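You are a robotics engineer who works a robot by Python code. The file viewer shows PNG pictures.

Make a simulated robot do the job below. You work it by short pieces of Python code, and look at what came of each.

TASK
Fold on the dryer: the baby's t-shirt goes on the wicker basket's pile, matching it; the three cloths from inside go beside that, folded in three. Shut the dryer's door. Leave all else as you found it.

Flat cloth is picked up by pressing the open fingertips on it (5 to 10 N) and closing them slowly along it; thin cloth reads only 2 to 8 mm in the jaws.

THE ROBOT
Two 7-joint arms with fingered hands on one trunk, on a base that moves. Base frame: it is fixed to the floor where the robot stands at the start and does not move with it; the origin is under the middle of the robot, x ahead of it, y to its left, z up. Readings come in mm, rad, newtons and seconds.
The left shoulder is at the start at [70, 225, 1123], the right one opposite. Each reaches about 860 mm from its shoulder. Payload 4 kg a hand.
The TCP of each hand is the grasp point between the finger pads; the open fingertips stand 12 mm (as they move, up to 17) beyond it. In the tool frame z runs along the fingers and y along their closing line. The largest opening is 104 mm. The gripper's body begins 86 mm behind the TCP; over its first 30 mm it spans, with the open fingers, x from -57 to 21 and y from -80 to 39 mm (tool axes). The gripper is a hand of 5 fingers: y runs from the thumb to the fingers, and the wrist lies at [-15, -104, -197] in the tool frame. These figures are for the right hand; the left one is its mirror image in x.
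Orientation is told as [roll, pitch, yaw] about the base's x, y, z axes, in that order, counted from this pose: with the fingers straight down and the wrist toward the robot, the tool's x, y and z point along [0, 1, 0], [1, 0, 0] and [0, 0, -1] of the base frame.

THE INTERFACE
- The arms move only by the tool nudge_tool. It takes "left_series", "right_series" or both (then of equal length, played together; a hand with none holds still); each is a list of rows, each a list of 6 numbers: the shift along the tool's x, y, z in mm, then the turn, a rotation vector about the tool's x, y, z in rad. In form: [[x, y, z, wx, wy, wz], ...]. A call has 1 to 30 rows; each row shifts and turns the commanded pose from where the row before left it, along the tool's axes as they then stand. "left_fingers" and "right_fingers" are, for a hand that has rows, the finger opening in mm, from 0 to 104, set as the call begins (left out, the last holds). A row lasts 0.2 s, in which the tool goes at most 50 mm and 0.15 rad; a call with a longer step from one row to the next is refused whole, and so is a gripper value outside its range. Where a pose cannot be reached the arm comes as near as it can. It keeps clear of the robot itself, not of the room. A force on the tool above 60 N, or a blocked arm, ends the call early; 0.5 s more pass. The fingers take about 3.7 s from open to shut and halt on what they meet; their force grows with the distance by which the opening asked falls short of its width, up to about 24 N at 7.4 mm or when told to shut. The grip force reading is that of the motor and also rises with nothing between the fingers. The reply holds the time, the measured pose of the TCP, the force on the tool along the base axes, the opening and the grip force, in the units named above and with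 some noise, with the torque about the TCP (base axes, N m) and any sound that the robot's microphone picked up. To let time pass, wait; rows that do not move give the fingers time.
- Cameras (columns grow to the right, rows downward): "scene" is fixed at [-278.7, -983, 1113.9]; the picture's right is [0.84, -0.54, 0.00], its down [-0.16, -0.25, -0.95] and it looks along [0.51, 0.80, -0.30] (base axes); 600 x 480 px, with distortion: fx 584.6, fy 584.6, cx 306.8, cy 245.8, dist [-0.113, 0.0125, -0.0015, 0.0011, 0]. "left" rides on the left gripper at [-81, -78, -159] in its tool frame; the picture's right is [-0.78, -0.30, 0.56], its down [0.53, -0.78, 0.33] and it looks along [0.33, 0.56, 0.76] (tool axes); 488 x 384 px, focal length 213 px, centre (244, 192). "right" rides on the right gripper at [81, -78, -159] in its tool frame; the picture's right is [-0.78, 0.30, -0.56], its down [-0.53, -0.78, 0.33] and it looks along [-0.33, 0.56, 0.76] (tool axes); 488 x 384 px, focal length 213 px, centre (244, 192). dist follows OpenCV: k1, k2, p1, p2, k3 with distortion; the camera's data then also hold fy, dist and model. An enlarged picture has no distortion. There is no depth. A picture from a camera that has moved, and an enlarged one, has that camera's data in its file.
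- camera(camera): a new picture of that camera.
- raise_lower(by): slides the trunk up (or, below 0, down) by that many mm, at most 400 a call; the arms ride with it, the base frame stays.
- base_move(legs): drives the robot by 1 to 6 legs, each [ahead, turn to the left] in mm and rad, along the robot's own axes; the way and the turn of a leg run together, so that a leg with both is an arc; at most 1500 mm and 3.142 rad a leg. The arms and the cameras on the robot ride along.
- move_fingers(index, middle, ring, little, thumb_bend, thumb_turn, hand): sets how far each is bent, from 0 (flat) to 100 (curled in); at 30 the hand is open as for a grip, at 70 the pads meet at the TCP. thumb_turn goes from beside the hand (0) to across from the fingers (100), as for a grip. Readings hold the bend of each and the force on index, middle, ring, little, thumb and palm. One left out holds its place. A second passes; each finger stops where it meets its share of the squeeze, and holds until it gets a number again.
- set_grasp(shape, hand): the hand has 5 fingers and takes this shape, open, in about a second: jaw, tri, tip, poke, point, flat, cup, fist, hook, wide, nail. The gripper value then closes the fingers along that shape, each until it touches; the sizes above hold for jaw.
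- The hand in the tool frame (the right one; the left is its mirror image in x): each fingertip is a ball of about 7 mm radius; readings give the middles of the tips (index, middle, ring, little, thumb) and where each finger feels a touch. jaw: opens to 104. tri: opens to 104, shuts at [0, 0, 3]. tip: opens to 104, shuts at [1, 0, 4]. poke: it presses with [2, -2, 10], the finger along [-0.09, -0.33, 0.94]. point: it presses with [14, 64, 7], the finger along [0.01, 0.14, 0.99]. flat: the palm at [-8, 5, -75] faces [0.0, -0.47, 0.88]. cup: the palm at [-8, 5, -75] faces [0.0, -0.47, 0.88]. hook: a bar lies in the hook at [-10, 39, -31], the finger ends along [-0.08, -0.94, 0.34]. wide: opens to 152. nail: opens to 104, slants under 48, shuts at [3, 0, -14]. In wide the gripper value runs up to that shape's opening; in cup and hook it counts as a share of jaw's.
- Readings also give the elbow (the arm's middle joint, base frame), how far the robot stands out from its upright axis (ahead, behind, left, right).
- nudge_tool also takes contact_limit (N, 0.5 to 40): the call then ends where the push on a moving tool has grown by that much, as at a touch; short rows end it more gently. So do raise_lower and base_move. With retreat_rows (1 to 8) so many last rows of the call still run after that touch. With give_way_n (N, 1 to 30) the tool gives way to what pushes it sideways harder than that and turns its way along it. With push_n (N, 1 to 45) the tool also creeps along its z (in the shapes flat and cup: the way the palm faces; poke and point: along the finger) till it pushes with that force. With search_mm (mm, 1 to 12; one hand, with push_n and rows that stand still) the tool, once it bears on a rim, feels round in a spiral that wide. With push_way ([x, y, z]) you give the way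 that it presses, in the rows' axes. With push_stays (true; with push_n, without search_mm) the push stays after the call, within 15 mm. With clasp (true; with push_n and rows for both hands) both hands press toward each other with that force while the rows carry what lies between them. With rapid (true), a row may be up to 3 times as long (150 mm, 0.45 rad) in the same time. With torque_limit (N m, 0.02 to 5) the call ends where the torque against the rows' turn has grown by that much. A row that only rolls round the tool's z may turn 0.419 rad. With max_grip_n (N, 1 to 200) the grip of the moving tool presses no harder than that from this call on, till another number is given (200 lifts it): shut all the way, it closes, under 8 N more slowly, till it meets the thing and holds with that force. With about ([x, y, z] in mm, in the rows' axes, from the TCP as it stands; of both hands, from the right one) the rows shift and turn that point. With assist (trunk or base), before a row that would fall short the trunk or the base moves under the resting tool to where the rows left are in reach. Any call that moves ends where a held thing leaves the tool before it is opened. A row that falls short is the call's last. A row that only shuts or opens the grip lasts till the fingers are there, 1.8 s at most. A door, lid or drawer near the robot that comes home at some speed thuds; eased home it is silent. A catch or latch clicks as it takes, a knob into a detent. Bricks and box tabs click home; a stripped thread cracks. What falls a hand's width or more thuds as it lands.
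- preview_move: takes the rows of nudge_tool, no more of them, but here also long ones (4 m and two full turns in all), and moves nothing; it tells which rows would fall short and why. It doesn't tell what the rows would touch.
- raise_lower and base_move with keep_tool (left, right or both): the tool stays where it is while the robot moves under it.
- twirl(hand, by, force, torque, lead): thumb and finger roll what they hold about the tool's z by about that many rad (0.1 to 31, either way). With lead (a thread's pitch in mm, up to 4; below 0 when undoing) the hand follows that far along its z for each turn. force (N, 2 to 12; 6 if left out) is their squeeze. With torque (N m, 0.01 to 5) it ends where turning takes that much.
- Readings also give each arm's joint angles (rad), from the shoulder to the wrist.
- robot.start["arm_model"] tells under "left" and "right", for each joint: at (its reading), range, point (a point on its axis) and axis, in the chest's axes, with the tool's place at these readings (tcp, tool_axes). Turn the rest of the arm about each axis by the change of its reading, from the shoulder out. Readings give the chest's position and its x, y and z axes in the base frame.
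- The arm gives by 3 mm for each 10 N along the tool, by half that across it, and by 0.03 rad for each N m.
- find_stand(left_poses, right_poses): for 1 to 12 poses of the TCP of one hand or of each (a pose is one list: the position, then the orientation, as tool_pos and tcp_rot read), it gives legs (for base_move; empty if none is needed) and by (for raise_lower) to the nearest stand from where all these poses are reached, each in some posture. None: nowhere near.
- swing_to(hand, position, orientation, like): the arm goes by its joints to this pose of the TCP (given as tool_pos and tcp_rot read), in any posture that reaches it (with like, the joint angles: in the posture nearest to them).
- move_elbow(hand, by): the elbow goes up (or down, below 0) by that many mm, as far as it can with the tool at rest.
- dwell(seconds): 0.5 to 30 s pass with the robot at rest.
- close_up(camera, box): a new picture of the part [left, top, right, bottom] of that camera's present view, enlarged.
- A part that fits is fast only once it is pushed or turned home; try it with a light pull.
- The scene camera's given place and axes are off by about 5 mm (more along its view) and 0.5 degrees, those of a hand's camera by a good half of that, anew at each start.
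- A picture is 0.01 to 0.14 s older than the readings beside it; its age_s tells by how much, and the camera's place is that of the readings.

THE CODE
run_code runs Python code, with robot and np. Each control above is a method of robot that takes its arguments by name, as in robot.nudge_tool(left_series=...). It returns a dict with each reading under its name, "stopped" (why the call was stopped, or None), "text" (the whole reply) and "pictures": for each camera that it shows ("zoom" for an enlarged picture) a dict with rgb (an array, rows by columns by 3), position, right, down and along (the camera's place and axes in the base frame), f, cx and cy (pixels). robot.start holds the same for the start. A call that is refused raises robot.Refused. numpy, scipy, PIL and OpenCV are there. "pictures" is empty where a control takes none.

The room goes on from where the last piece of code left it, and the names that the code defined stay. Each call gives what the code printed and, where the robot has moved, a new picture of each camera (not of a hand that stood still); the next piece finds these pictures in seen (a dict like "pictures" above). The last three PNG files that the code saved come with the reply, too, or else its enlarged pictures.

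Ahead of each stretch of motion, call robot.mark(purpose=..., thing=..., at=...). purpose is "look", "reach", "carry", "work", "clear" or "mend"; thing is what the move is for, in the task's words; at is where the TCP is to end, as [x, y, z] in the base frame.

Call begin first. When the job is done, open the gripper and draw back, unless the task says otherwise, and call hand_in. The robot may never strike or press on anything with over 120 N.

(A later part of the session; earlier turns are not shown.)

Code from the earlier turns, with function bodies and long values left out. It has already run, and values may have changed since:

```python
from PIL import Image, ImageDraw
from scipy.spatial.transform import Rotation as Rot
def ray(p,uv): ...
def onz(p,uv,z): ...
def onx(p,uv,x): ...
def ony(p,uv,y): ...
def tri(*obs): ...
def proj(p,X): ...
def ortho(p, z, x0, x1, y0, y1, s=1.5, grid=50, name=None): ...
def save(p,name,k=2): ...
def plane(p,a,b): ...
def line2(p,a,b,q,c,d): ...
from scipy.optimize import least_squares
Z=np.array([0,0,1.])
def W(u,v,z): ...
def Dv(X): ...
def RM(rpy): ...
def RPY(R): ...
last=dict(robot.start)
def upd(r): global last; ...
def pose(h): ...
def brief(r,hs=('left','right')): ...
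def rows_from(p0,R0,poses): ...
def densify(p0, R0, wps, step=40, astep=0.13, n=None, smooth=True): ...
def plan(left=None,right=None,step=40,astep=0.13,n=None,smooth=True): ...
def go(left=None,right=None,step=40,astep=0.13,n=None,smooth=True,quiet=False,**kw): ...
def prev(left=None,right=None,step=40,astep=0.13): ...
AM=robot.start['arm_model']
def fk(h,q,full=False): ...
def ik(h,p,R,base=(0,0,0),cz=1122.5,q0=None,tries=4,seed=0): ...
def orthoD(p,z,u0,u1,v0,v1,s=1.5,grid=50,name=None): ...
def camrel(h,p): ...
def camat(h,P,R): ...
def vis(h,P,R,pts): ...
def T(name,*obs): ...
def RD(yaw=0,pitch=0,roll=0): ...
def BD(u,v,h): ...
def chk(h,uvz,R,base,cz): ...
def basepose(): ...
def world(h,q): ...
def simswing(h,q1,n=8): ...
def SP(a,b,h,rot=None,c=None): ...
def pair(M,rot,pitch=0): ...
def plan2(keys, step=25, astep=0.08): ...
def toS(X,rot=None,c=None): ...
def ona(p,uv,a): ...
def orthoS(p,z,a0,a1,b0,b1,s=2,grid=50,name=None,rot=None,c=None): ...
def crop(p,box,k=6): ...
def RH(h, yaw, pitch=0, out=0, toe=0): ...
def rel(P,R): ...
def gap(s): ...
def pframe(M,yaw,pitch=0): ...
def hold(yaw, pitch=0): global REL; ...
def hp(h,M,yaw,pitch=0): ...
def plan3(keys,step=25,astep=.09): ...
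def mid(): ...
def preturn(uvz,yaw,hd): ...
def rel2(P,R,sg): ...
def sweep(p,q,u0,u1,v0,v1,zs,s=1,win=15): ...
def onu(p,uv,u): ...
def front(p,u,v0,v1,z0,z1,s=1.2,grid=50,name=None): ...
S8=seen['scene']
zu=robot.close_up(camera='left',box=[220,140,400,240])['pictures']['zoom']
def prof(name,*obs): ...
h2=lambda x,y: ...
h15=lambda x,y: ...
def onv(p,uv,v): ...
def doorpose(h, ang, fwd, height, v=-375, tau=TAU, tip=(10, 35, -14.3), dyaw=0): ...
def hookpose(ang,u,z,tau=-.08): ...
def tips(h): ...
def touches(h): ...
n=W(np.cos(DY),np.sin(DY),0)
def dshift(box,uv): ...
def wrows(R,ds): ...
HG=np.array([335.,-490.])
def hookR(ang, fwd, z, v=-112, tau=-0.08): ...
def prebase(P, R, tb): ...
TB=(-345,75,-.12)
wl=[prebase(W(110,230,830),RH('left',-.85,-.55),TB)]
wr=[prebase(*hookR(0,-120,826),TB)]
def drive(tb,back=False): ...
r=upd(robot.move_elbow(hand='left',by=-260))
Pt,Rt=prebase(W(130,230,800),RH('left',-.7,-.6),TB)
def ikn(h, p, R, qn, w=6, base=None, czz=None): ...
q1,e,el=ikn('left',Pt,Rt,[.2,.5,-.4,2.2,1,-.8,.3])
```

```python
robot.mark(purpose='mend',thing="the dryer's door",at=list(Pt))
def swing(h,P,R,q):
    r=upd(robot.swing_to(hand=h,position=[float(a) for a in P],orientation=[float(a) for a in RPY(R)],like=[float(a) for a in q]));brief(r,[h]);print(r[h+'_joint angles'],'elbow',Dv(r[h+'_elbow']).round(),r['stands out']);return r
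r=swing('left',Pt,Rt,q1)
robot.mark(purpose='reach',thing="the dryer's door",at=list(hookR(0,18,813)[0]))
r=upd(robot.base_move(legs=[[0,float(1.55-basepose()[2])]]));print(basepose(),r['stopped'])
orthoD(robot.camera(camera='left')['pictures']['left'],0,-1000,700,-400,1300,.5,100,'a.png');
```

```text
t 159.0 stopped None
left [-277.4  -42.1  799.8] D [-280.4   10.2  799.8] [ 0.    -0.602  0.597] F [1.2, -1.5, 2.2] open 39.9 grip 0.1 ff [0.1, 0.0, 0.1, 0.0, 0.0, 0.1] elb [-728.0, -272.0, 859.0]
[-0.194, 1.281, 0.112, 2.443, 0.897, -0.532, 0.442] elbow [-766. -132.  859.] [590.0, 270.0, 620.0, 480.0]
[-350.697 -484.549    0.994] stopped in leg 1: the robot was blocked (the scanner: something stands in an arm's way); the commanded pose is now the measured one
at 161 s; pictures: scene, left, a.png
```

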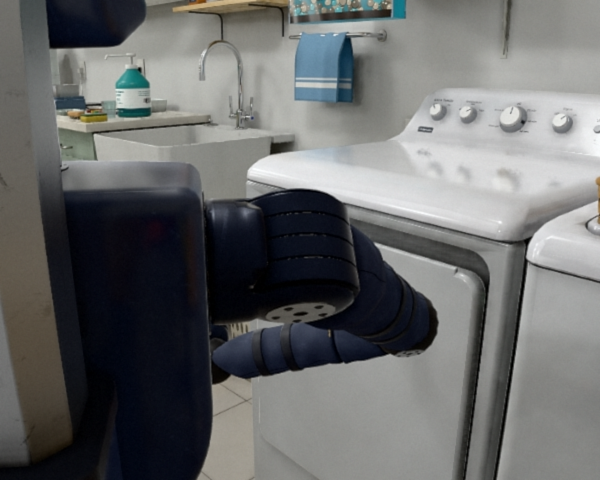

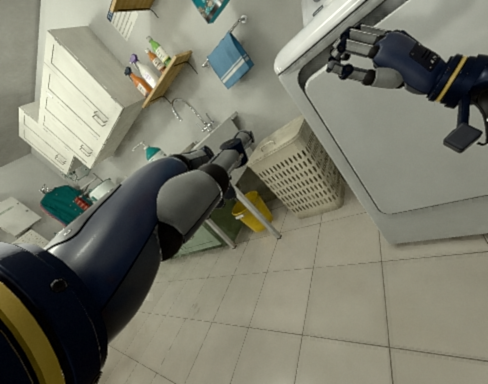

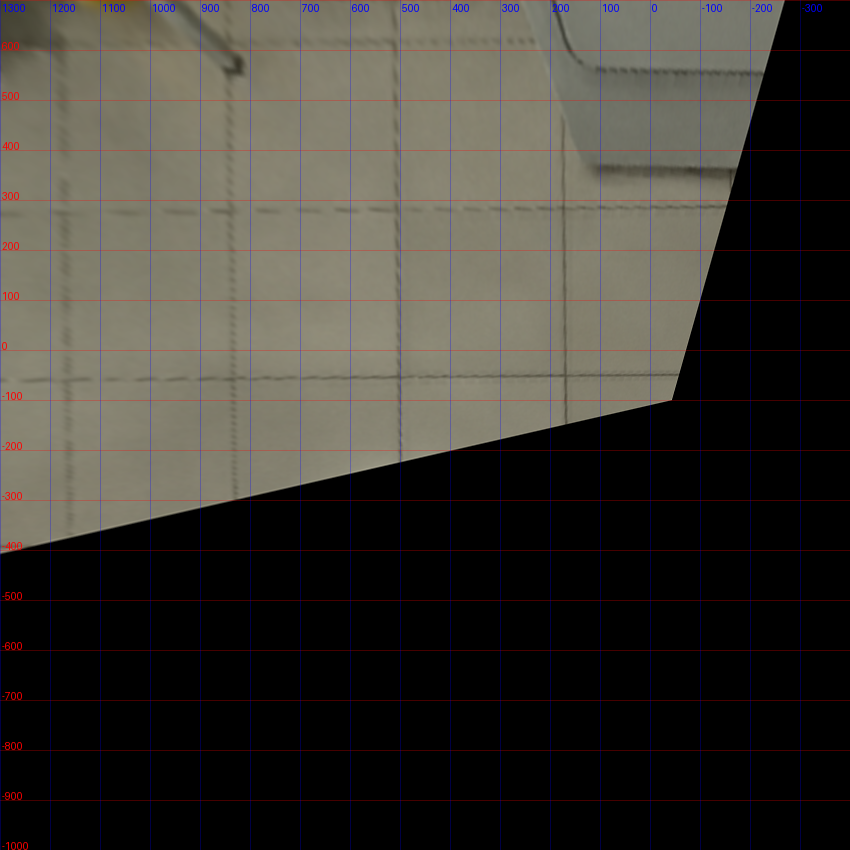

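```python
robot.mark(purpose='mend',thing="the dryer's door",at=list(Pt))
r=upd(robot.move_elbow(hand='left',by=-200));brief(r,['left']);print(Dv(r['left_elbow']),r['left_joint angles'],r['stands out'])
```

```text
t 162.4 stopped None
left [-277.3  -42.2  800. ] D [-280.3   10.1  800. ] [-0.002 -0.602  0.593] F [-0.7, -2.5, 2.6] open 39.9 grip 0.0 ff [0.0, 0.0, 0.0, 0.0, 0.0, 0.0] elb [-562.0, -301.0, 662.0]
[-608.162 -191.27   662.   ] [0.063, 0.461, 0.3, 2.442, 1.054, -1.286, -0.183] [590.0, 270.0, 450.0, 480.0]
at 162 s; pictures: scene
```

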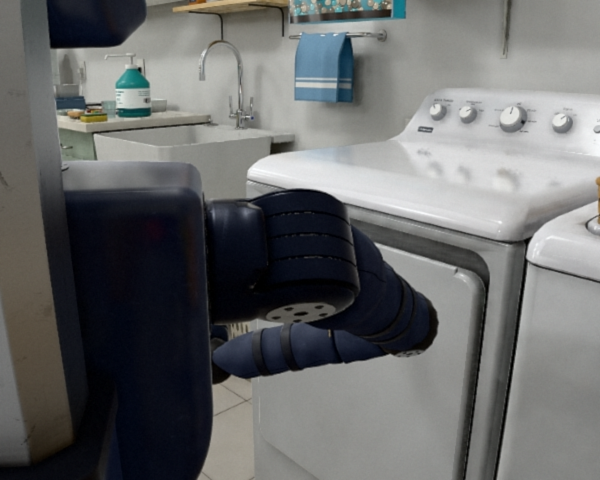

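```python
TB=(-322,110,-.16)
robot.mark(purpose='reach',thing="the dryer's door",at=list(hookR(0,18,813)[0]))
r=drive(TB);print(tips('right'),r['right_fingertips'])
```

```text
[[0, 0.5285663271164371], [595.2407449250261, 0], [0, -1.682566327116437]]
t 171.6 stopped None
left [107.8 282.9 799.3] D [158.5 257.9 799.3] [ 0.    -0.6   -0.564] F [0.1, 0.8, 1.6] open 39.9 grip 0.1 ff [0.0, 0.0, 0.1, 0.0, 0.1, 0.0] elb [-244.0, 441.0, 663.0]
right [251.3 -35.6 794.6] D [240.3 -81.7 794.6] [-2.599 -1.475  2.717] F [2.3, 1.8, 4.5] open 35.9 grip 0.1 ff [0.1, 0.1, 0.0, 0.1, 0.0, 0.1] elb [-52.0, -346.0, 778.0]
base [-324.248  123.739   -0.164]
[[ 221.4  -70.3  825.1]
 [ 225.8  -89.1  831.5]
 [ 220.1 -106.9  826.1]
 [ 171.6 -116.6  781.1]
 [ 198.4  -27.   837.5]] [[8.5, 32.5, -17.1], [-10.2, 37.5, -10.9], [-28.1, 31.6, -15.8], [-39.0, -10.0, -67.1], [49.4, 49.0, -41.8]]
at 172 s; pictures: scene, right, left
```

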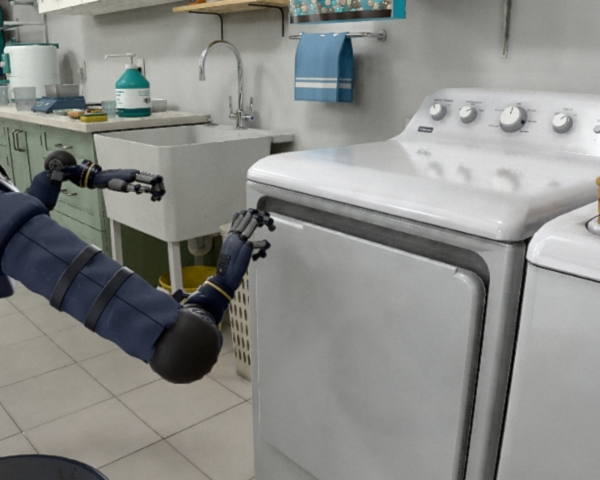

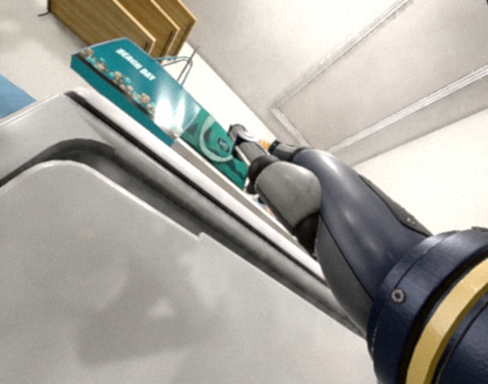

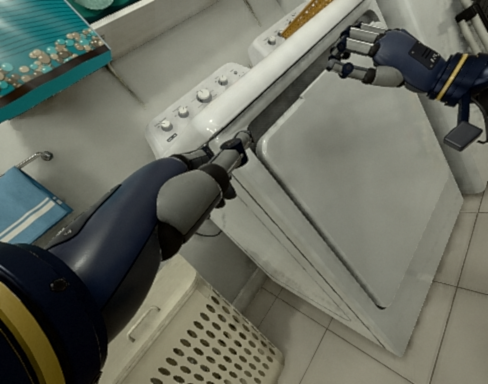

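```python
za=robot.close_up(camera='right',box=[160,190,260,270])['pictures']['zoom'];save(za,'a.png',1.6)
zb=robot.close_up(camera='left',box=[262,60,352,132])['pictures']['zoom'];save(zb,'b.png',1.6)
```

```text
at 172 s; pictures: a.png, b.png
```

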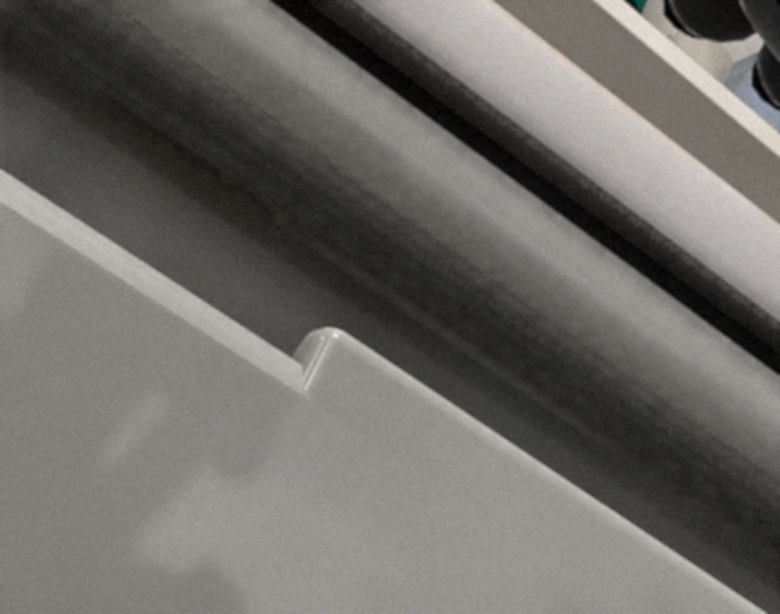

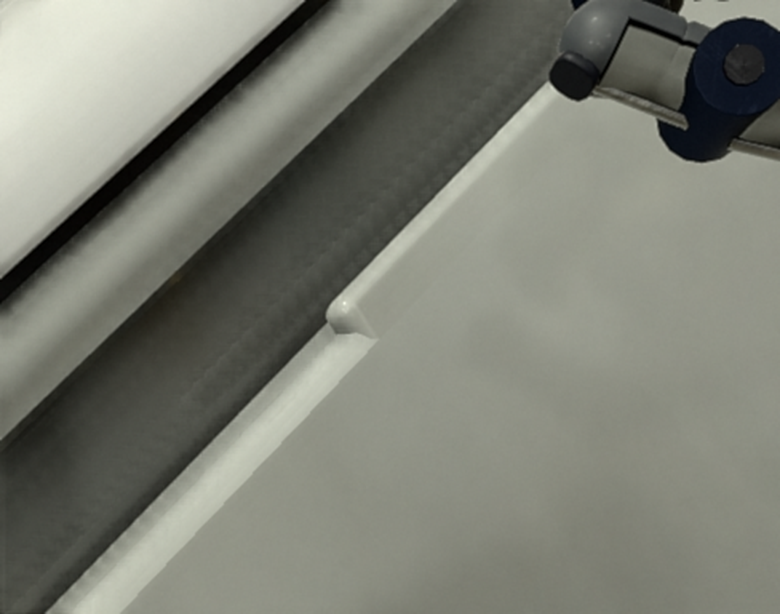

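```python
h16=lambda x,y:(x/1.6,y/1.6)
T('lip base',(za,h16(305,396)),(zb,h16(377,339)))
T('lip top',(za,h16(333,332)),(zb,h16(345,302)))
T('lip base 3',(za,h16(305,396)),(zb,h16(377,339)),(zu,h2(412,521)))
prof('recess top',(za,h16(470,270)),(zb,h16(230,218)))
```

```text
lip base D [321.  -80.8 802.2] [0.1, 0.1]
lip top D [323.  -80.9 814.3] [0.3, 0.3]
lip base 3 D [323.  -81.5 803. ] [0.1, 1.5, 1.5]
recess top [337.3 847. ] [0.0, 0.0]
at 172 s; pictures: none, as the robot has not moved
```

```python
V0=-114
wp=[hookR(0,-14,824,V0)]
r=robot.preview_move(**plan(right=wp+[hookR(0,15.5,813,V0)]+[hookR(a,15.5,813,V0) for a in (.1,.2,.3,.4)],smooth=False));print(r['text'][:200]);assert 'every row is in reach' in r['text']
r=go(right=wp,step=22,astep=.08)
r=go(right=[hookR(0,2.5,823.5,V0),hookR(0,8.5,821,V0),hookR(0,15.5,813,V0)],step=4,contact_limit=10);print(tips('right'),touches('right'))
```

```text
every row is in reach
right fingertips at the last pose, as now bent (base frame): [[204.0, -89.0, 813.0], [219.0, -101.0, 818.0], [224.0, -119.0, 813.0], [190.0, -156.0, 769.0], [160.0, -68.0, 825.0]
t 173.2 stopped None
right [342.1 -43.3 793. ] D [ 328.1 -106.1  793. ] [-2.567 -1.48   2.719] F [1.1, 0.7, 4.6] open 35.9 grip 0.0 ff [0.0, 0.0, 0.1, 0.1, 0.0, 0.1] elb [-21.0, -317.0, 791.0]
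t 175.5 stopped None
right [370.5 -37.2 782.4] D [ 357.1 -105.4  782.4] [-2.618 -1.473  2.777] F [2.9, 1.4, 3.9] open 35.7 grip 0.2 ff [0.1, 0.0, 0.0, 0.0, 0.0, 0.1] elb [-9.0, -292.0, 787.0]
[[ 336.8  -95.8  814.9]
 [ 342.8 -113.4  819.3]
 [ 337.9 -131.5  813.9]
 [ 289.9 -143.1  768.7]
 [ 312.9  -52.5  825.2]] []
at 176 s; pictures: scene, right
```

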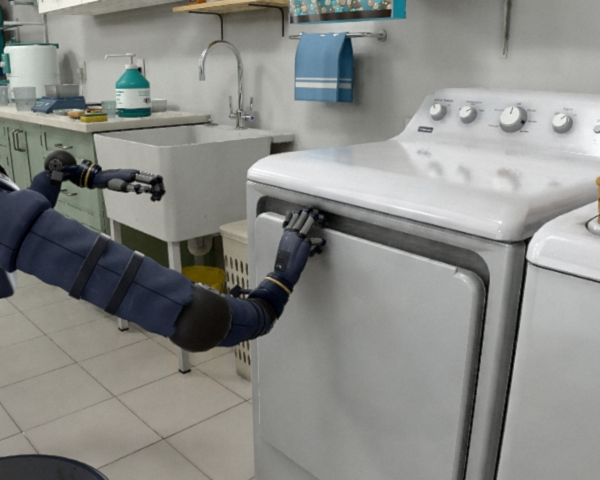

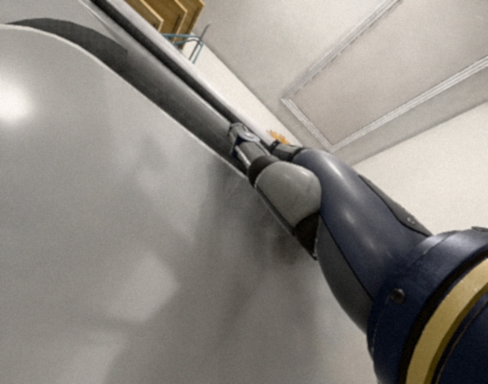

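```python
robot.mark(purpose='work',thing="the dryer's door",at=list(hookR(.4,10,813,V0)[0]))
r=upd(robot.move_fingers(hand='right',index=74,middle=74,ring=74));brief(r,['right']);print(tips('right'),touches('right'),r['right_bend'])
P,R=pose('right')
r=upd(robot.nudge_tool(right_series=wrows(R,[-n*3-Z*1.2]*4+[-n*4]*7)));brief(r,['right']);print(tips('right'),touches('right'),r['right_bend']);print(r['text'][-250:])
```

```text
t 176.8 stopped None
right [366.2 -37.6 788.8] D [ 352.8 -105.   788.8] [-2.672 -1.461  2.829] F [-6.6, 0.9, 13.7] open 45.6 grip 7.0 ff [2.8, 9.4, 2.8, 0.1, 0.0, 0.0] elb [-10.0, -293.0, 788.0]
[[ 344.7  -97.   810.5]
 [ 349.3 -116.   811.4]
 [ 344.6 -130.9  810.4]
 [ 285.8 -142.6  774.2]
 [ 308.1  -52.   831. ]] [[344.3, -95.7, 806.3], [354.8, -113.8, 808.2], [346.0, -131.8, 806.0], None, None] [64.0, 62.0, 62.0, 100.0, 76.0, 13.0]
t 179.5 stopped None
right [330.1 -43.7 790.7] D [ 316.2 -104.3  790.7] [-2.641 -1.457  2.803] F [4.6, -0.1, 24.3] open 54.6 grip 11.0 ff [6.1, 4.7, 11.3, 0.0, 0.0, 0.0] elb [-27.0, -320.0, 786.0]
[[ 319.   -96.4  813.1]
 [ 323.4 -115.1  811.4]
 [ 313.7 -135.3  810.2]
 [ 249.4 -142.3  776.2]
 [ 271.2  -51.3  832.5]] [[302.4, -94.6, 812.9], [324.3, -113.1, 806.0], [310.3, -135.3, 808.9], None, None] [57.0, 57.0, 62.0, 100.0, 76.0, 13.0]
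 up): [-448.0, 492.0]
robot x, y, heading: [-341.7, 61.3, 0.023]
stands out: [690.0, 270.0, 450.0, 460.0]
chest position: [-343.3, 60.2, 952.8]
chest axes: [[0.9996, 0.0266, 0.0025], [-0.0266, 0.9996, -0.0006], [-0.0025, 0.0005, 1.0]]
stops so far: 2
at 179 s; pictures: scene, right
```

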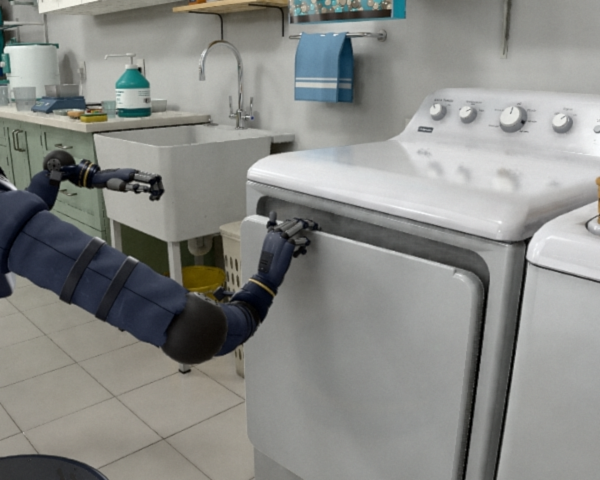

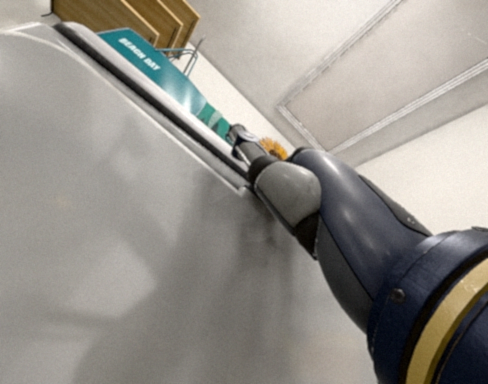

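```python
def about(P,R,ang,H=None):
    H=W(*(HG if H is None else H),0);Q=Rot.from_euler('z',ang).as_matrix();return Q@(P-H)+H,Q@R
P,R=pose('right')
wp=[about(P+Z*min(5,k*1.7),R,.04*k) for k in range(1,15)]
s={'right_series':rows_from(P,R,wp)};r=robot.preview_move(**s);print(r['text'][:200]);assert 'every row is in reach' in r['text']
r=upd(robot.nudge_tool(**s));brief(r,['right']);print(tips('right'),touches('right'),r['right_joint angles'])
robot.camera(camera='left');
```

```text
every row is in reach
right fingertips at the last pose, as now bent (base frame): [[142.0, -141.0, 808.0], [158.0, -151.0, 806.0], [164.0, -173.0, 805.0], [121.0, -222.0, 772.0], [77.0, -140.0, 829.0
t 182.8 stopped None
right [ 142.  -145.6  795. ] D [ 112.5 -169.5  795. ] [-2.618 -1.457 -2.948] F [-1.3, 7.0, 23.5] open 55.9 grip 9.6 ff [4.7, 7.7, 6.3, 0.0, 0.0, 0.0] elb [-148.0, -460.0, 868.0]
[[ 111.7 -160.3  811.7]
 [ 126.2 -168.6  813.5]
 [ 125.8 -196.9  810.5]
 [  75.7 -237.   780.7]
 [  46.2 -148.   836.8]] [[93.1, -168.5, 812.5], [102.8, -182.8, 812.5], [124.8, -197.3, 806.1], None, None] [0.939, 1.197, -1.765, 1.854, -2.005, -1.398, 2.969]
at 183 s; pictures: scene, right
```

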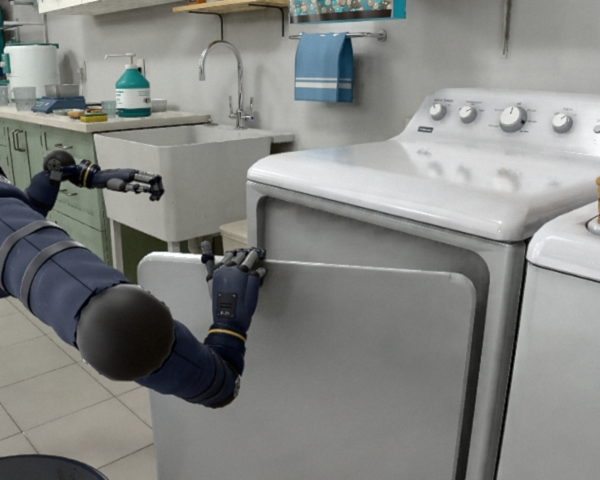

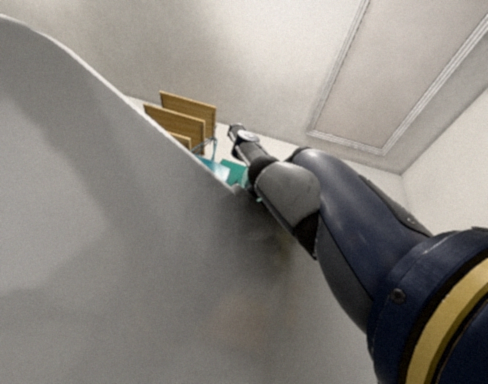

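```python
L9=robot.camera(camera='left')['pictures']['left'];save(L9,'a.png',2)
z9=robot.close_up(camera='left',box=[250,60,488,330])['pictures']['zoom'];save(z9,'b.png',2)
```

```text
at 183 s; pictures: a.png, b.png
```

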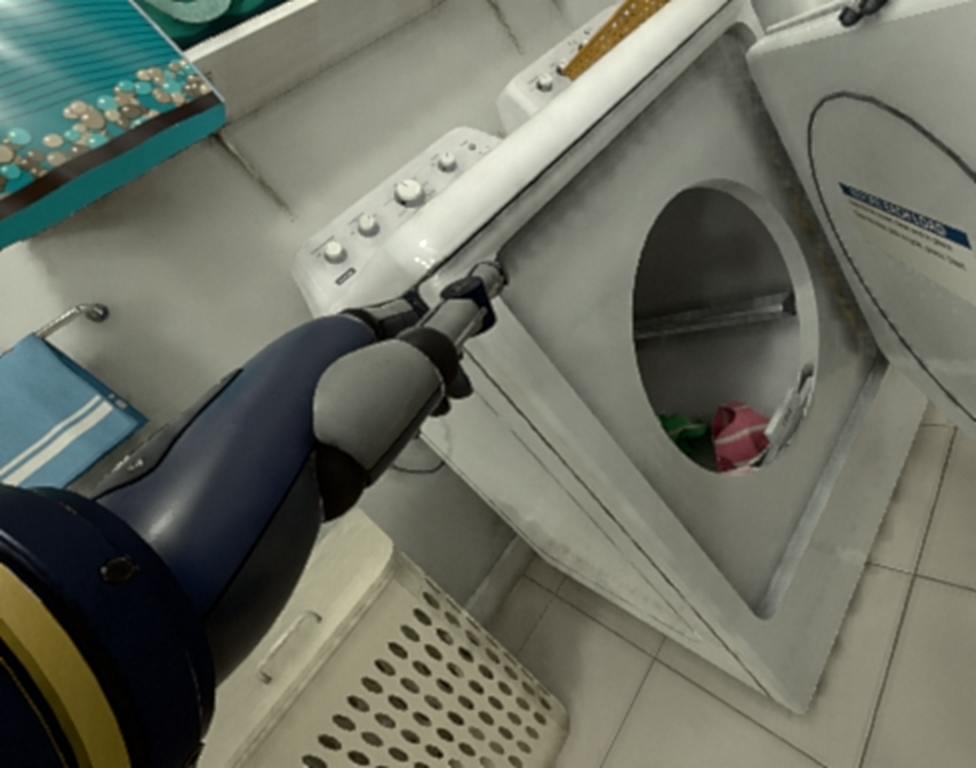

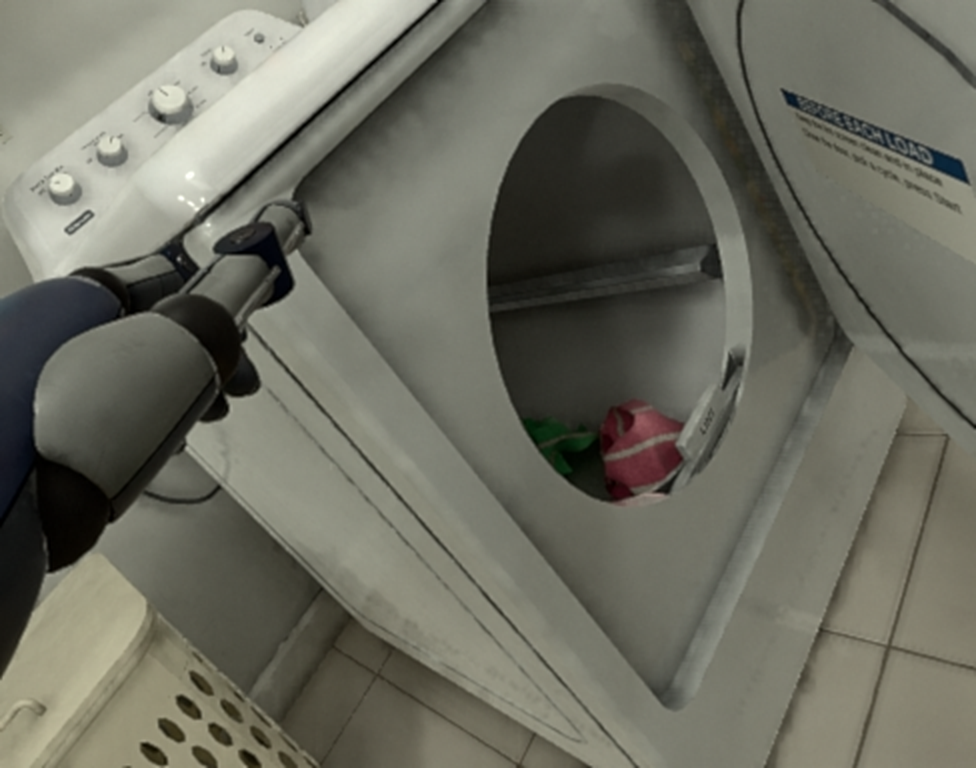

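```python
def dp(th,rho,off,z): return W(HG[0]-rho*np.sin(th)+off*np.cos(th),HG[1]+rho*np.cos(th)+off*np.sin(th),z)
P,R=pose('right')
w1=[(P+Z*45,R),(dp(.63,370,40,880),RH('right',.45,-1.0)),(dp(.63,350,85,850),RH('right',.2,-.35)),(dp(.63,350,85,780),RH('right',.1,-.1))]
w2=[(dp(th,350,52,780),RH('right',yaw,-.1)) for th,yaw in((.75,0),(1.0,-.1),(1.25,-.2),(1.45,-.25),(1.64,-.3))]
r=robot.preview_move(**plan(right=w1+w2,step=45,astep=.145));print(r['text'][:500],len(plan(right=w1+w2,step=45,astep=.145)['right_series']))
```

```text
every row is in reach
right fingertips at the last pose, as now bent (base frame): [[89.0, -455.0, 766.0], [88.0, -470.0, 757.0], [81.0, -493.0, 773.0], [51.0, -498.0, 837.0], [122.0, -417.0, 817.0]] 21
at 183 s; pictures: scene
```

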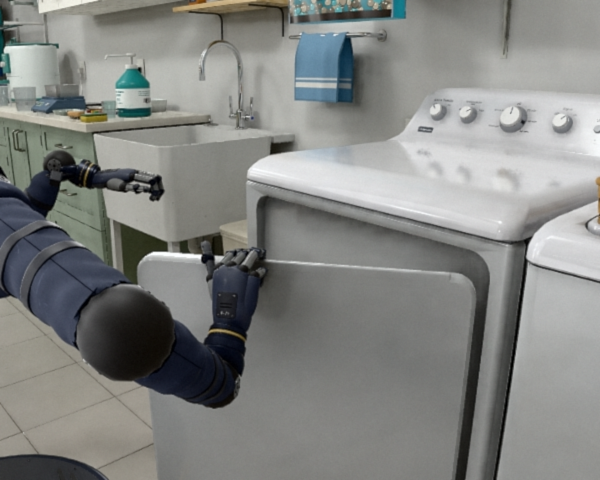

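```python
robot.mark(purpose='work',thing="the dryer's door",at=list(dp(1.6,350,52,780)))
r=go(right=[(P+Z*20,R),(P+Z*48,R)]+w1[1:2]+[(dp(.63,355,75,885),RH('right',.25,-.5))],step=25,astep=.14);assert not r['stopped']
r=upd(robot.set_grasp(shape='jaw',hand='right'));print(tips('right'),r['right_joint angles'])
L10=robot.camera(camera='left')['pictures']['left']
```

```text
t 185.8 stopped None
right [ 217.4 -125.2  875.1] D [ 190.3 -163.4  875.1] [ 0.009 -0.48   0.434] F [0.9, -1.3, 0.9] open 59.2 grip 0.0 ff [0.0, 0.0, 0.1, 0.0, 0.1, 0.1] elb [-135.0, -461.0, 1013.0]
[[ 238.  -144.8  899.1]
 [ 243.1 -161.3  896.5]
 [ 245.2 -179.9  899.4]
 [ 235.  -197.6  908.8]
 [ 142.9 -168.6  846. ]] [2.082, 1.204, -1.986, 2.185, 0.897, -0.637, 0.997]
at 187 s; pictures: scene, right
```

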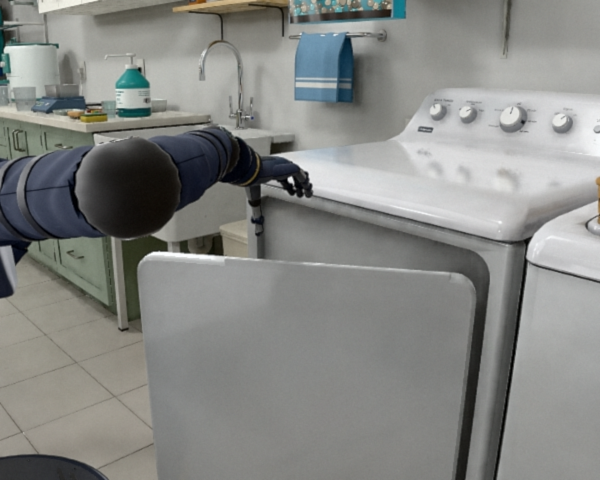

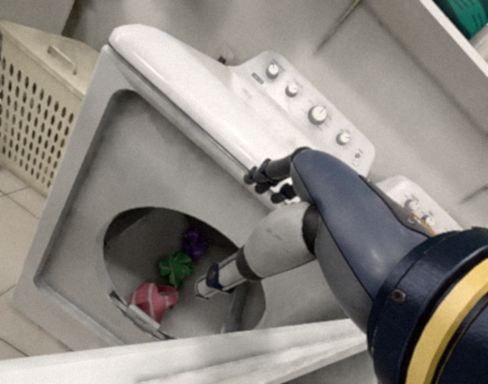

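```python
R10=robot.camera(camera='right')['pictures']['right'];z10=robot.close_up(camera='right',box=[90,195,270,350])['pictures']['zoom']
a_=Dv(onz(R10,(0,360),808));b_=Dv(onz(R10,(340,319),808));print('inner top edge',a_,b_,np.arctan2(-(a_-b_)[0],(a_-b_)[1]))
w2=[(dp(.63,355,88,845),RH('right',.15,-.25)),(dp(.63,355,85,782),RH('right',.1,-.1))]
w3=[(dp(th,350,52,780),RH('right',yaw,-.1)) for th,yaw in((.75,0),(1.0,-.1),(1.25,-.2),(1.45,-.25),(1.6,-.3))]
r=robot.preview_move(**plan(right=w2+w3,step=22));print(r['text'][:100]);assert 'every row is in reach' in r['text']
r=go(right=w2+w3[:-1],step=20,right_fingers=56);print(r['right_joint angles'],r['text'][-200:])
```

```text
inner top edge [ 70.046 -96.471 808.   ] [ 279.955 -395.248  808.   ] 0.6124410820459044
every row is in reach
right fingertips at the last pose, as now bent (base frame): [[125.0, -443.0, 
t 191.7 stopped None
right [  67.  -390.   778.1] D [  -6.7 -395.7  778.1] [ 0.007 -0.101 -0.063] F [-1.9, 0.4, 0.4] open 55.4 grip 0.0 ff [0.0, 0.1, 0.0, 0.0, 0.1, 0.1] elb [-347.0, -475.0, 881.0]
[2.183, 1.984, -1.974, 2.246, 1.208, -1.152, 0.414] , 61.3, 0.023]
stands out: [500.0, 270.0, 450.0, 600.0]
chest position: [-341.1, 59.7, 953.9]
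chest axes: [[0.9996, 0.0269, -0.0001], [-0.0269, 0.9996, 0.0002], [0.0001, -0.0002, 1.0]]
stops so far: 2
at 192 s; pictures: scene, right, 217_zoom.png
```

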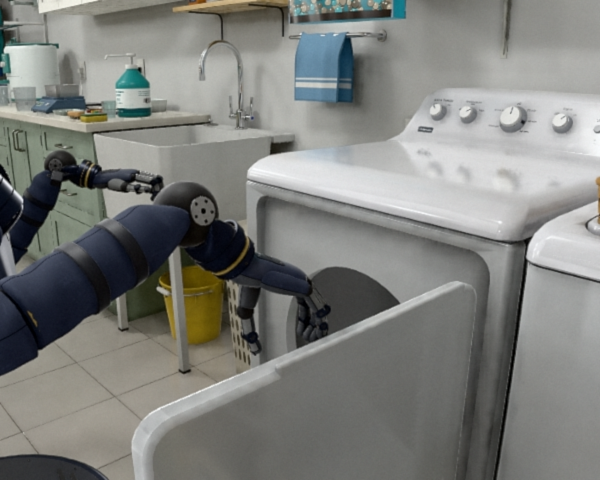

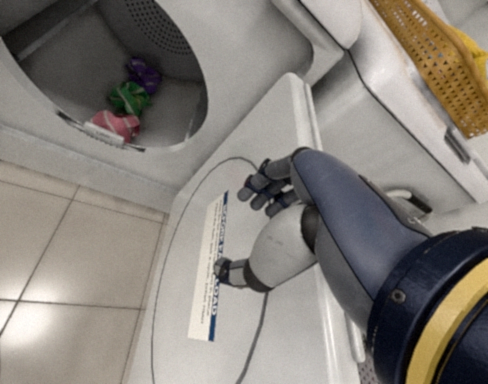

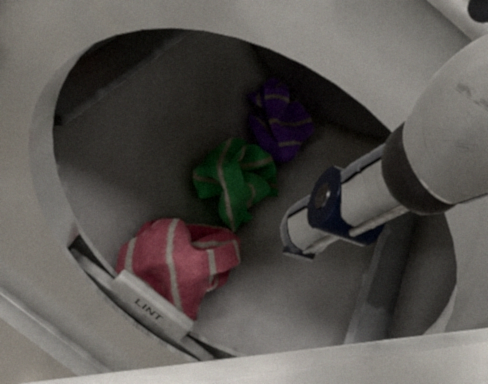

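```python
R11=seen['right'];S11=seen['scene']
a_=Dv(onz(S11,(160,408),808));b_=Dv(onz(S11,(455,282),808));print('door top inner edge (scene)',a_,b_,np.arctan2(-(a_-b_)[0],(a_-b_)[1]))
a_=Dv(onz(R11,(327,380),808));b_=Dv(onz(R11,(294,78),808));print('door top inner edge (right)',a_,b_,np.arctan2(-(a_-b_)[0],(a_-b_)[1]))
z11=robot.close_up(camera='right',box=[50,30,210,165])['pictures']['zoom'];save(z11,'c.png',1.6)
L11=robot.camera(camera='left')['pictures']['left']
Image.fromarray(np.hstack([front(p,350,-460,60,200,800,1.1) for p in (L11,R10,R11)])).save('a.png')
```

```text
door top inner edge (scene) [-234.55  -477.227  808.   ] [ 253.996 -479.647  808.   ] 1.565844399648784
door top inner edge (right) [-107.924 -452.821  808.   ] [ 273.167 -468.599  808.   ] 1.5294182658060553
at 192 s; pictures: c.png, a.png
```

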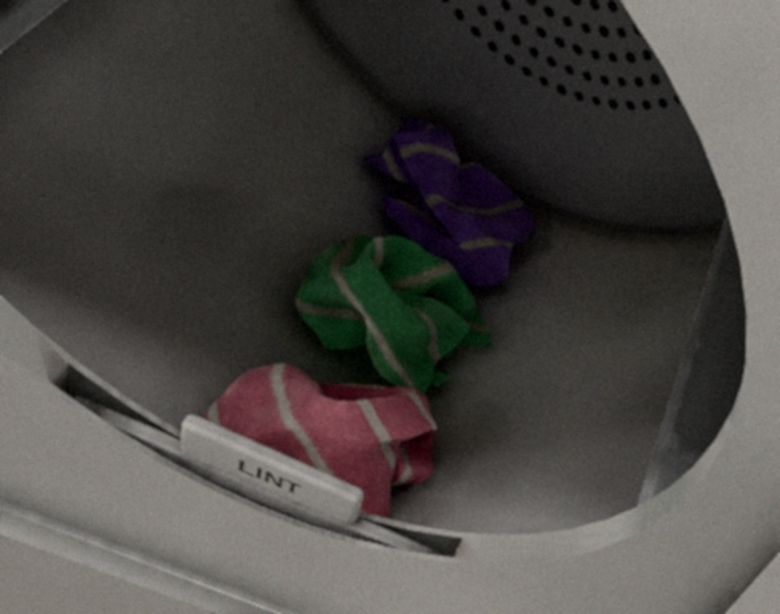

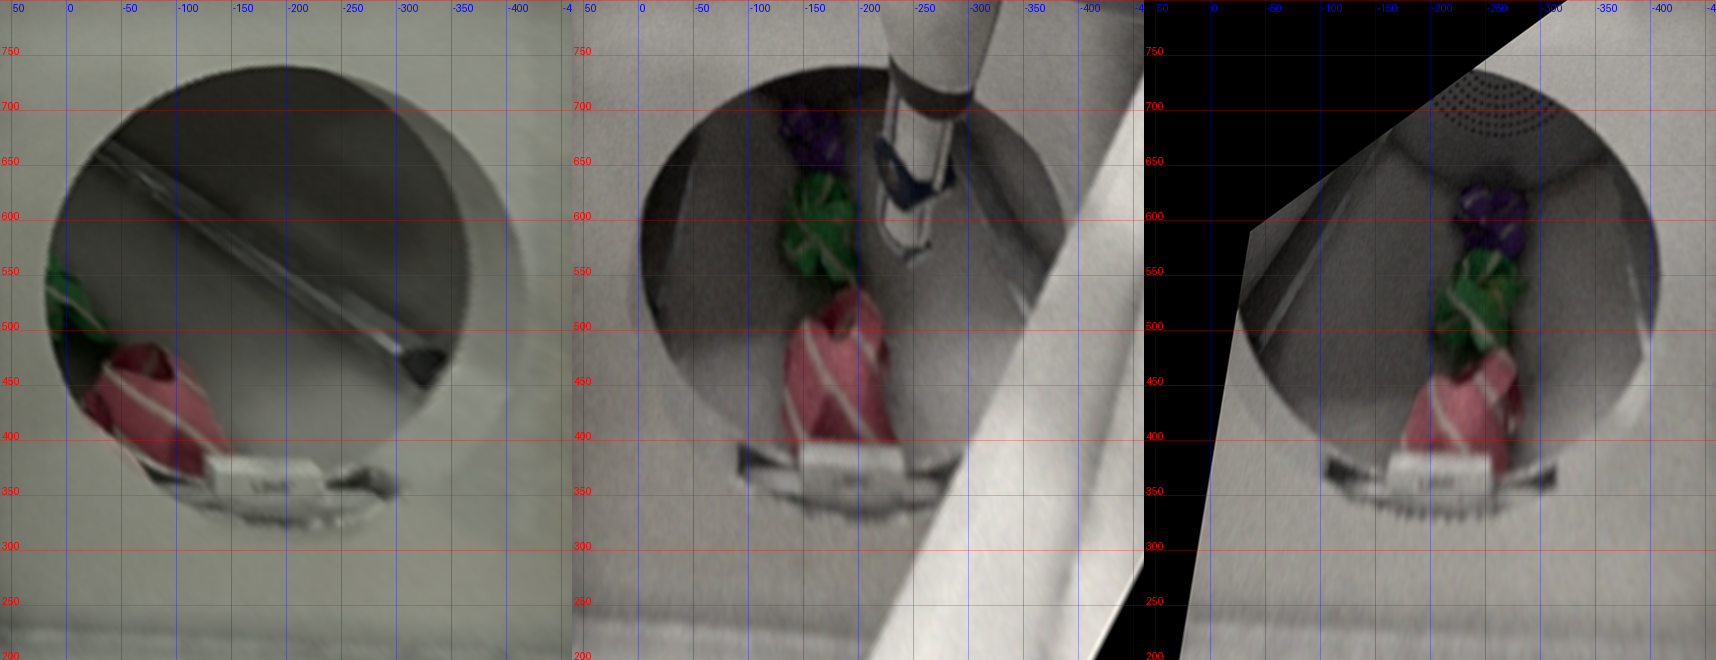

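```python
T('pink stripe top',(z10,(172,220)),(z11,h16(279,366)))
T('pink corner',(z10,(238,262)),(z11,h16(435,430)))
T('green stripe top',(z10,(220,160)),(z11,h16(335,268)))
T('green stripe tip',(z10,(235,228)),(z11,h16(415,388)))
T('purple stripe',(z10,(270,121)),(z11,h16(430,199)))
T('purple top',(z10,(275,82)),(z11,h16(420,122)))
T('lint left',(z10,(122,271)),(z11,h16(186,418)))
T('lint right',(z10,(192,322)),(z11,h16(362,490)))
Image.fromarray(np.hstack([orthoD(p,270,380,1000,-380,-20,1.4) for p in (z10,z11)])).save('a.png')
```

```text
pink stripe top D [ 502.5 -166.2  280.1] [4.5, 4.5]
pink corner D [ 505.5 -273.3  286.3] [3.3, 3.3]
green stripe top D [ 623.  -166.9  281.8] [1.8, 1.8]
green stripe tip D [ 561.  -248.2  261.8] [2.6, 2.6]
purple stripe D [ 764.9 -198.1  274.1] [3.7, 3.7]
purple top D [ 861.4 -162.4  269.4] [4.3, 4.3]
lint left D [ 380.9 -152.   339. ] [2.8, 2.8]
lint right D [ 381.2 -250.1  339.3] [3.7, 3.7]
at 192 s; pictures: a.png
```

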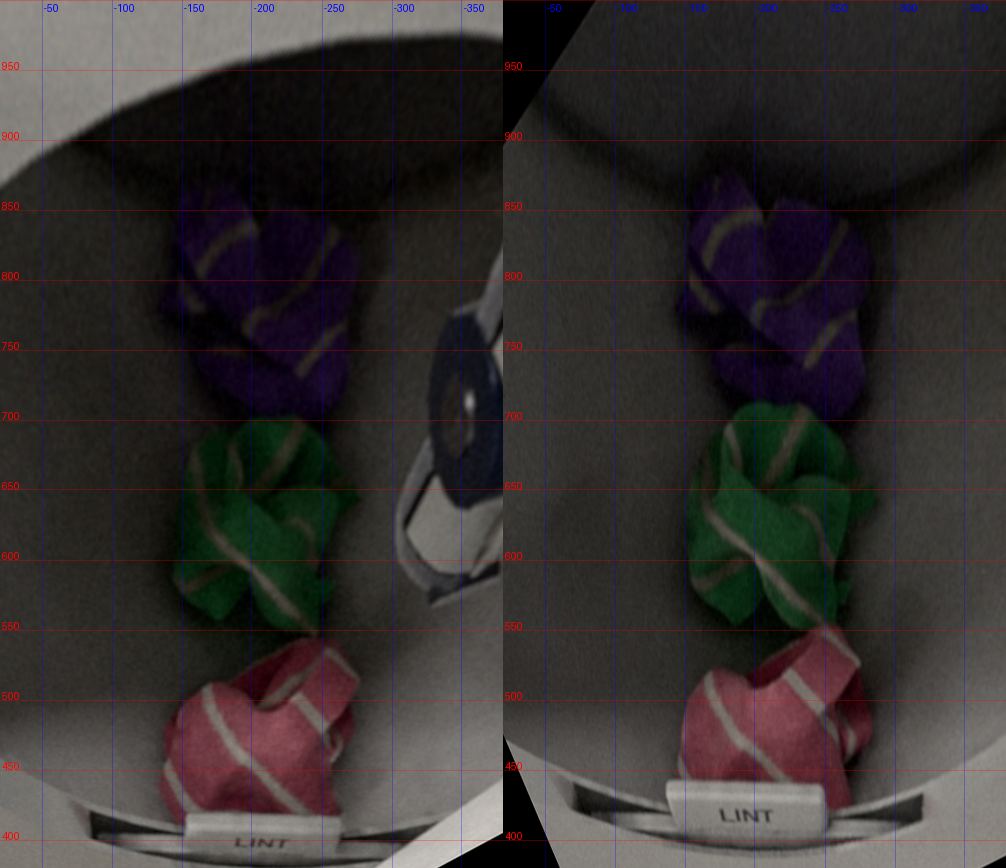

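```python
w3=[(dp(th,350,52,780),RH('right',yaw,-.1)) for th,yaw in((1.58,-.28),(1.7,-.3))]
r=robot.preview_move(**plan(right=w3,step=10));print(r['text'][:100]);assert 'every row is in reach' in r['text']
robot.mark(purpose='work',thing="the dryer's door",at=list(w3[-1][0]))
r=go(right=w3,step=10,contact_limit=12);print(r['right_joint angles'],Dv(r['right_elbow']))
```

```text
every row is in reach
right fingertips at the last pose, as now bent (base frame): [[106.0, -476.0, 
t 196.0 stopped None
right [  71.1 -477.3  780.7] D [ -18.9 -482.2  780.7] [-0.003 -0.098 -0.112] F [-2.0, -1.6, 1.2] open 55.4 grip 0.0 ff [0.0, 0.1, 0.0, 0.0, 0.0, 0.0] elb [-350.0, -474.0, 877.0]
[2.196, 2.0, -1.927, 2.0, 1.309, -1.141, 0.171] [-432.021 -400.667  877.   ]
at 196 s; pictures: scene, right
```

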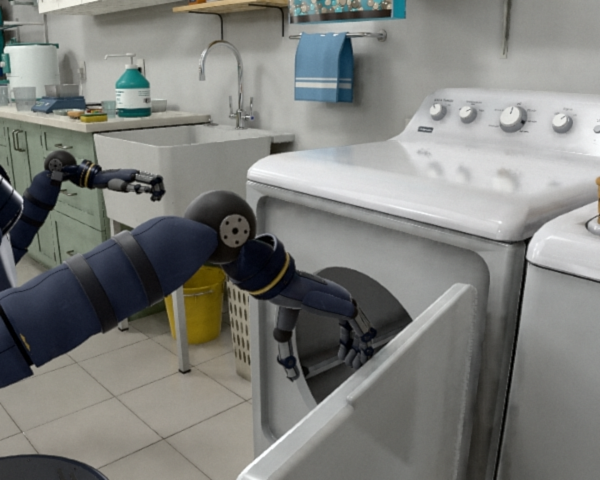

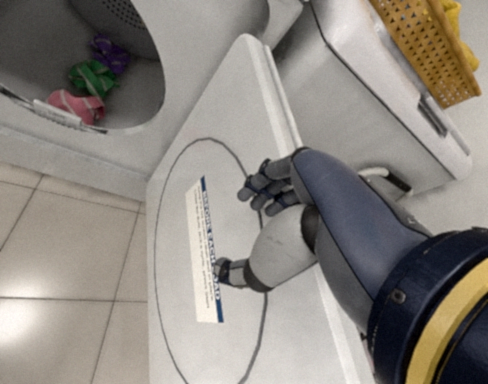

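```python
print('hamper foot',Dv(onz(S8,(237,376),0)));T('hamper top corner',(L9,(195,272)),(R10,(98,60)))
T('hamper top left',(S8,(220,228)),(R10,(-10,30)))
Image.fromarray(np.hstack([orthoD(p,600,200,1000,50,900,.7,100) for p in (L9,R10,S8)])).save('a.png')
wr=[(W(40,-400,790),RH('right',-.2,-.2)),(W(190,-270,740),RH('right',-.1,-.3)),(W(240,-220,560),RH('right',0,-.3))]
r=robot.preview_move(**plan(right=wr));print(r['text'][:300])
```

```text
hamper foot [679.68 673.9    0.  ]
hamper top corner D [570.3 328.6 690.6] [51.6, 51.6]
hamper top left D [581.6 605.4 607.1] [6.1, 6.1]
every row is in reach
right fingertips at the last pose, as now bent (base frame): [[311.0, -161.0, 567.0], [314.0, -178.0, 567.0], [317.0, -195.0, 571.0], [317.0, -209.0, 584.0], [245.0, -179.0, 547.0]]
at 196 s; pictures: scene, a.png
```

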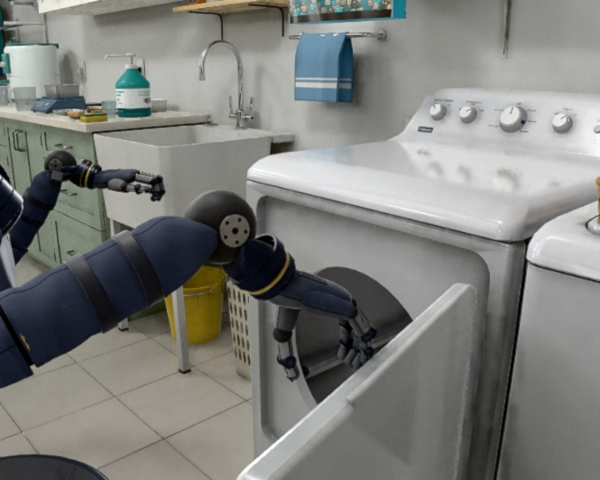

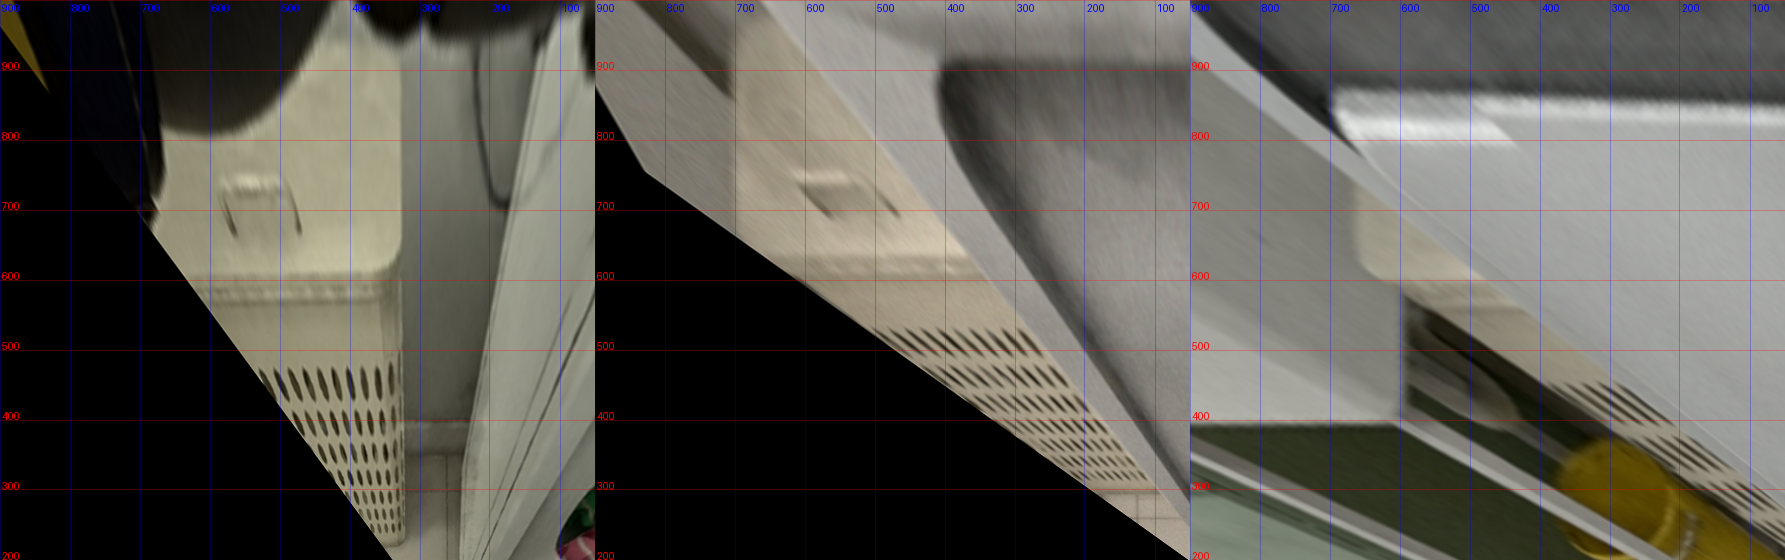

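```python
robot.mark(purpose='reach',thing='the pink cloth',at=list(W(480,-205,260)))
wr[-1]=(W(240,-220,600),RH('right',0,-.3))
r=go(right=wr,right_fingers=70);print(r['right_joint angles'],Dv(r['right_elbow']));assert not r['stopped']
r=upd(robot.raise_lower(by=-170));brief(r);print(r['right_joint angles'],Dv(r['right_elbow']))
```

```text
t 199.0 stopped None
right [ 278.4 -173.   600.5] D [ 241.4 -221.7  600.5] [-0.002 -0.3    0.185] F [-2.4, -0.8, 2.1] open 68.1 grip 0.1 ff [0.0, 0.1, 0.0, 0.1, 0.0, 0.1] elb [-52.0, -414.0, 919.0]
[1.452, 0.941, -2.037, 1.754, 0.15, -0.611, 1.637] [-128.061 -397.115  919.   ]
t 201.6 stopped None
left [107.7 283.3 630.1] D [158.5 258.3 630.1] [ 0.    -0.6   -0.564] F [-1.3, 0.8, 2.4] open 39.9 grip 0.1 ff [0.0, 0.0, 0.0, 0.0, 0.0, 0.1] elb [-244.0, 441.0, 493.0]
right [ 278.1 -173.1  430.8] D [ 241.1 -221.8  430.8] [-0.003 -0.3    0.185] F [-1.0, -1.6, 0.7] open 68.1 grip 0.1 ff [0.1, 0.0, 0.0, 0.0, 0.0, 0.1] elb [-51.0, -413.0, 752.0]
[1.464, 0.939, -2.053, 1.758, 0.148, -0.613, 1.646] [-126.893 -396.318  752.   ]
at 202 s; pictures: scene, right, left
```

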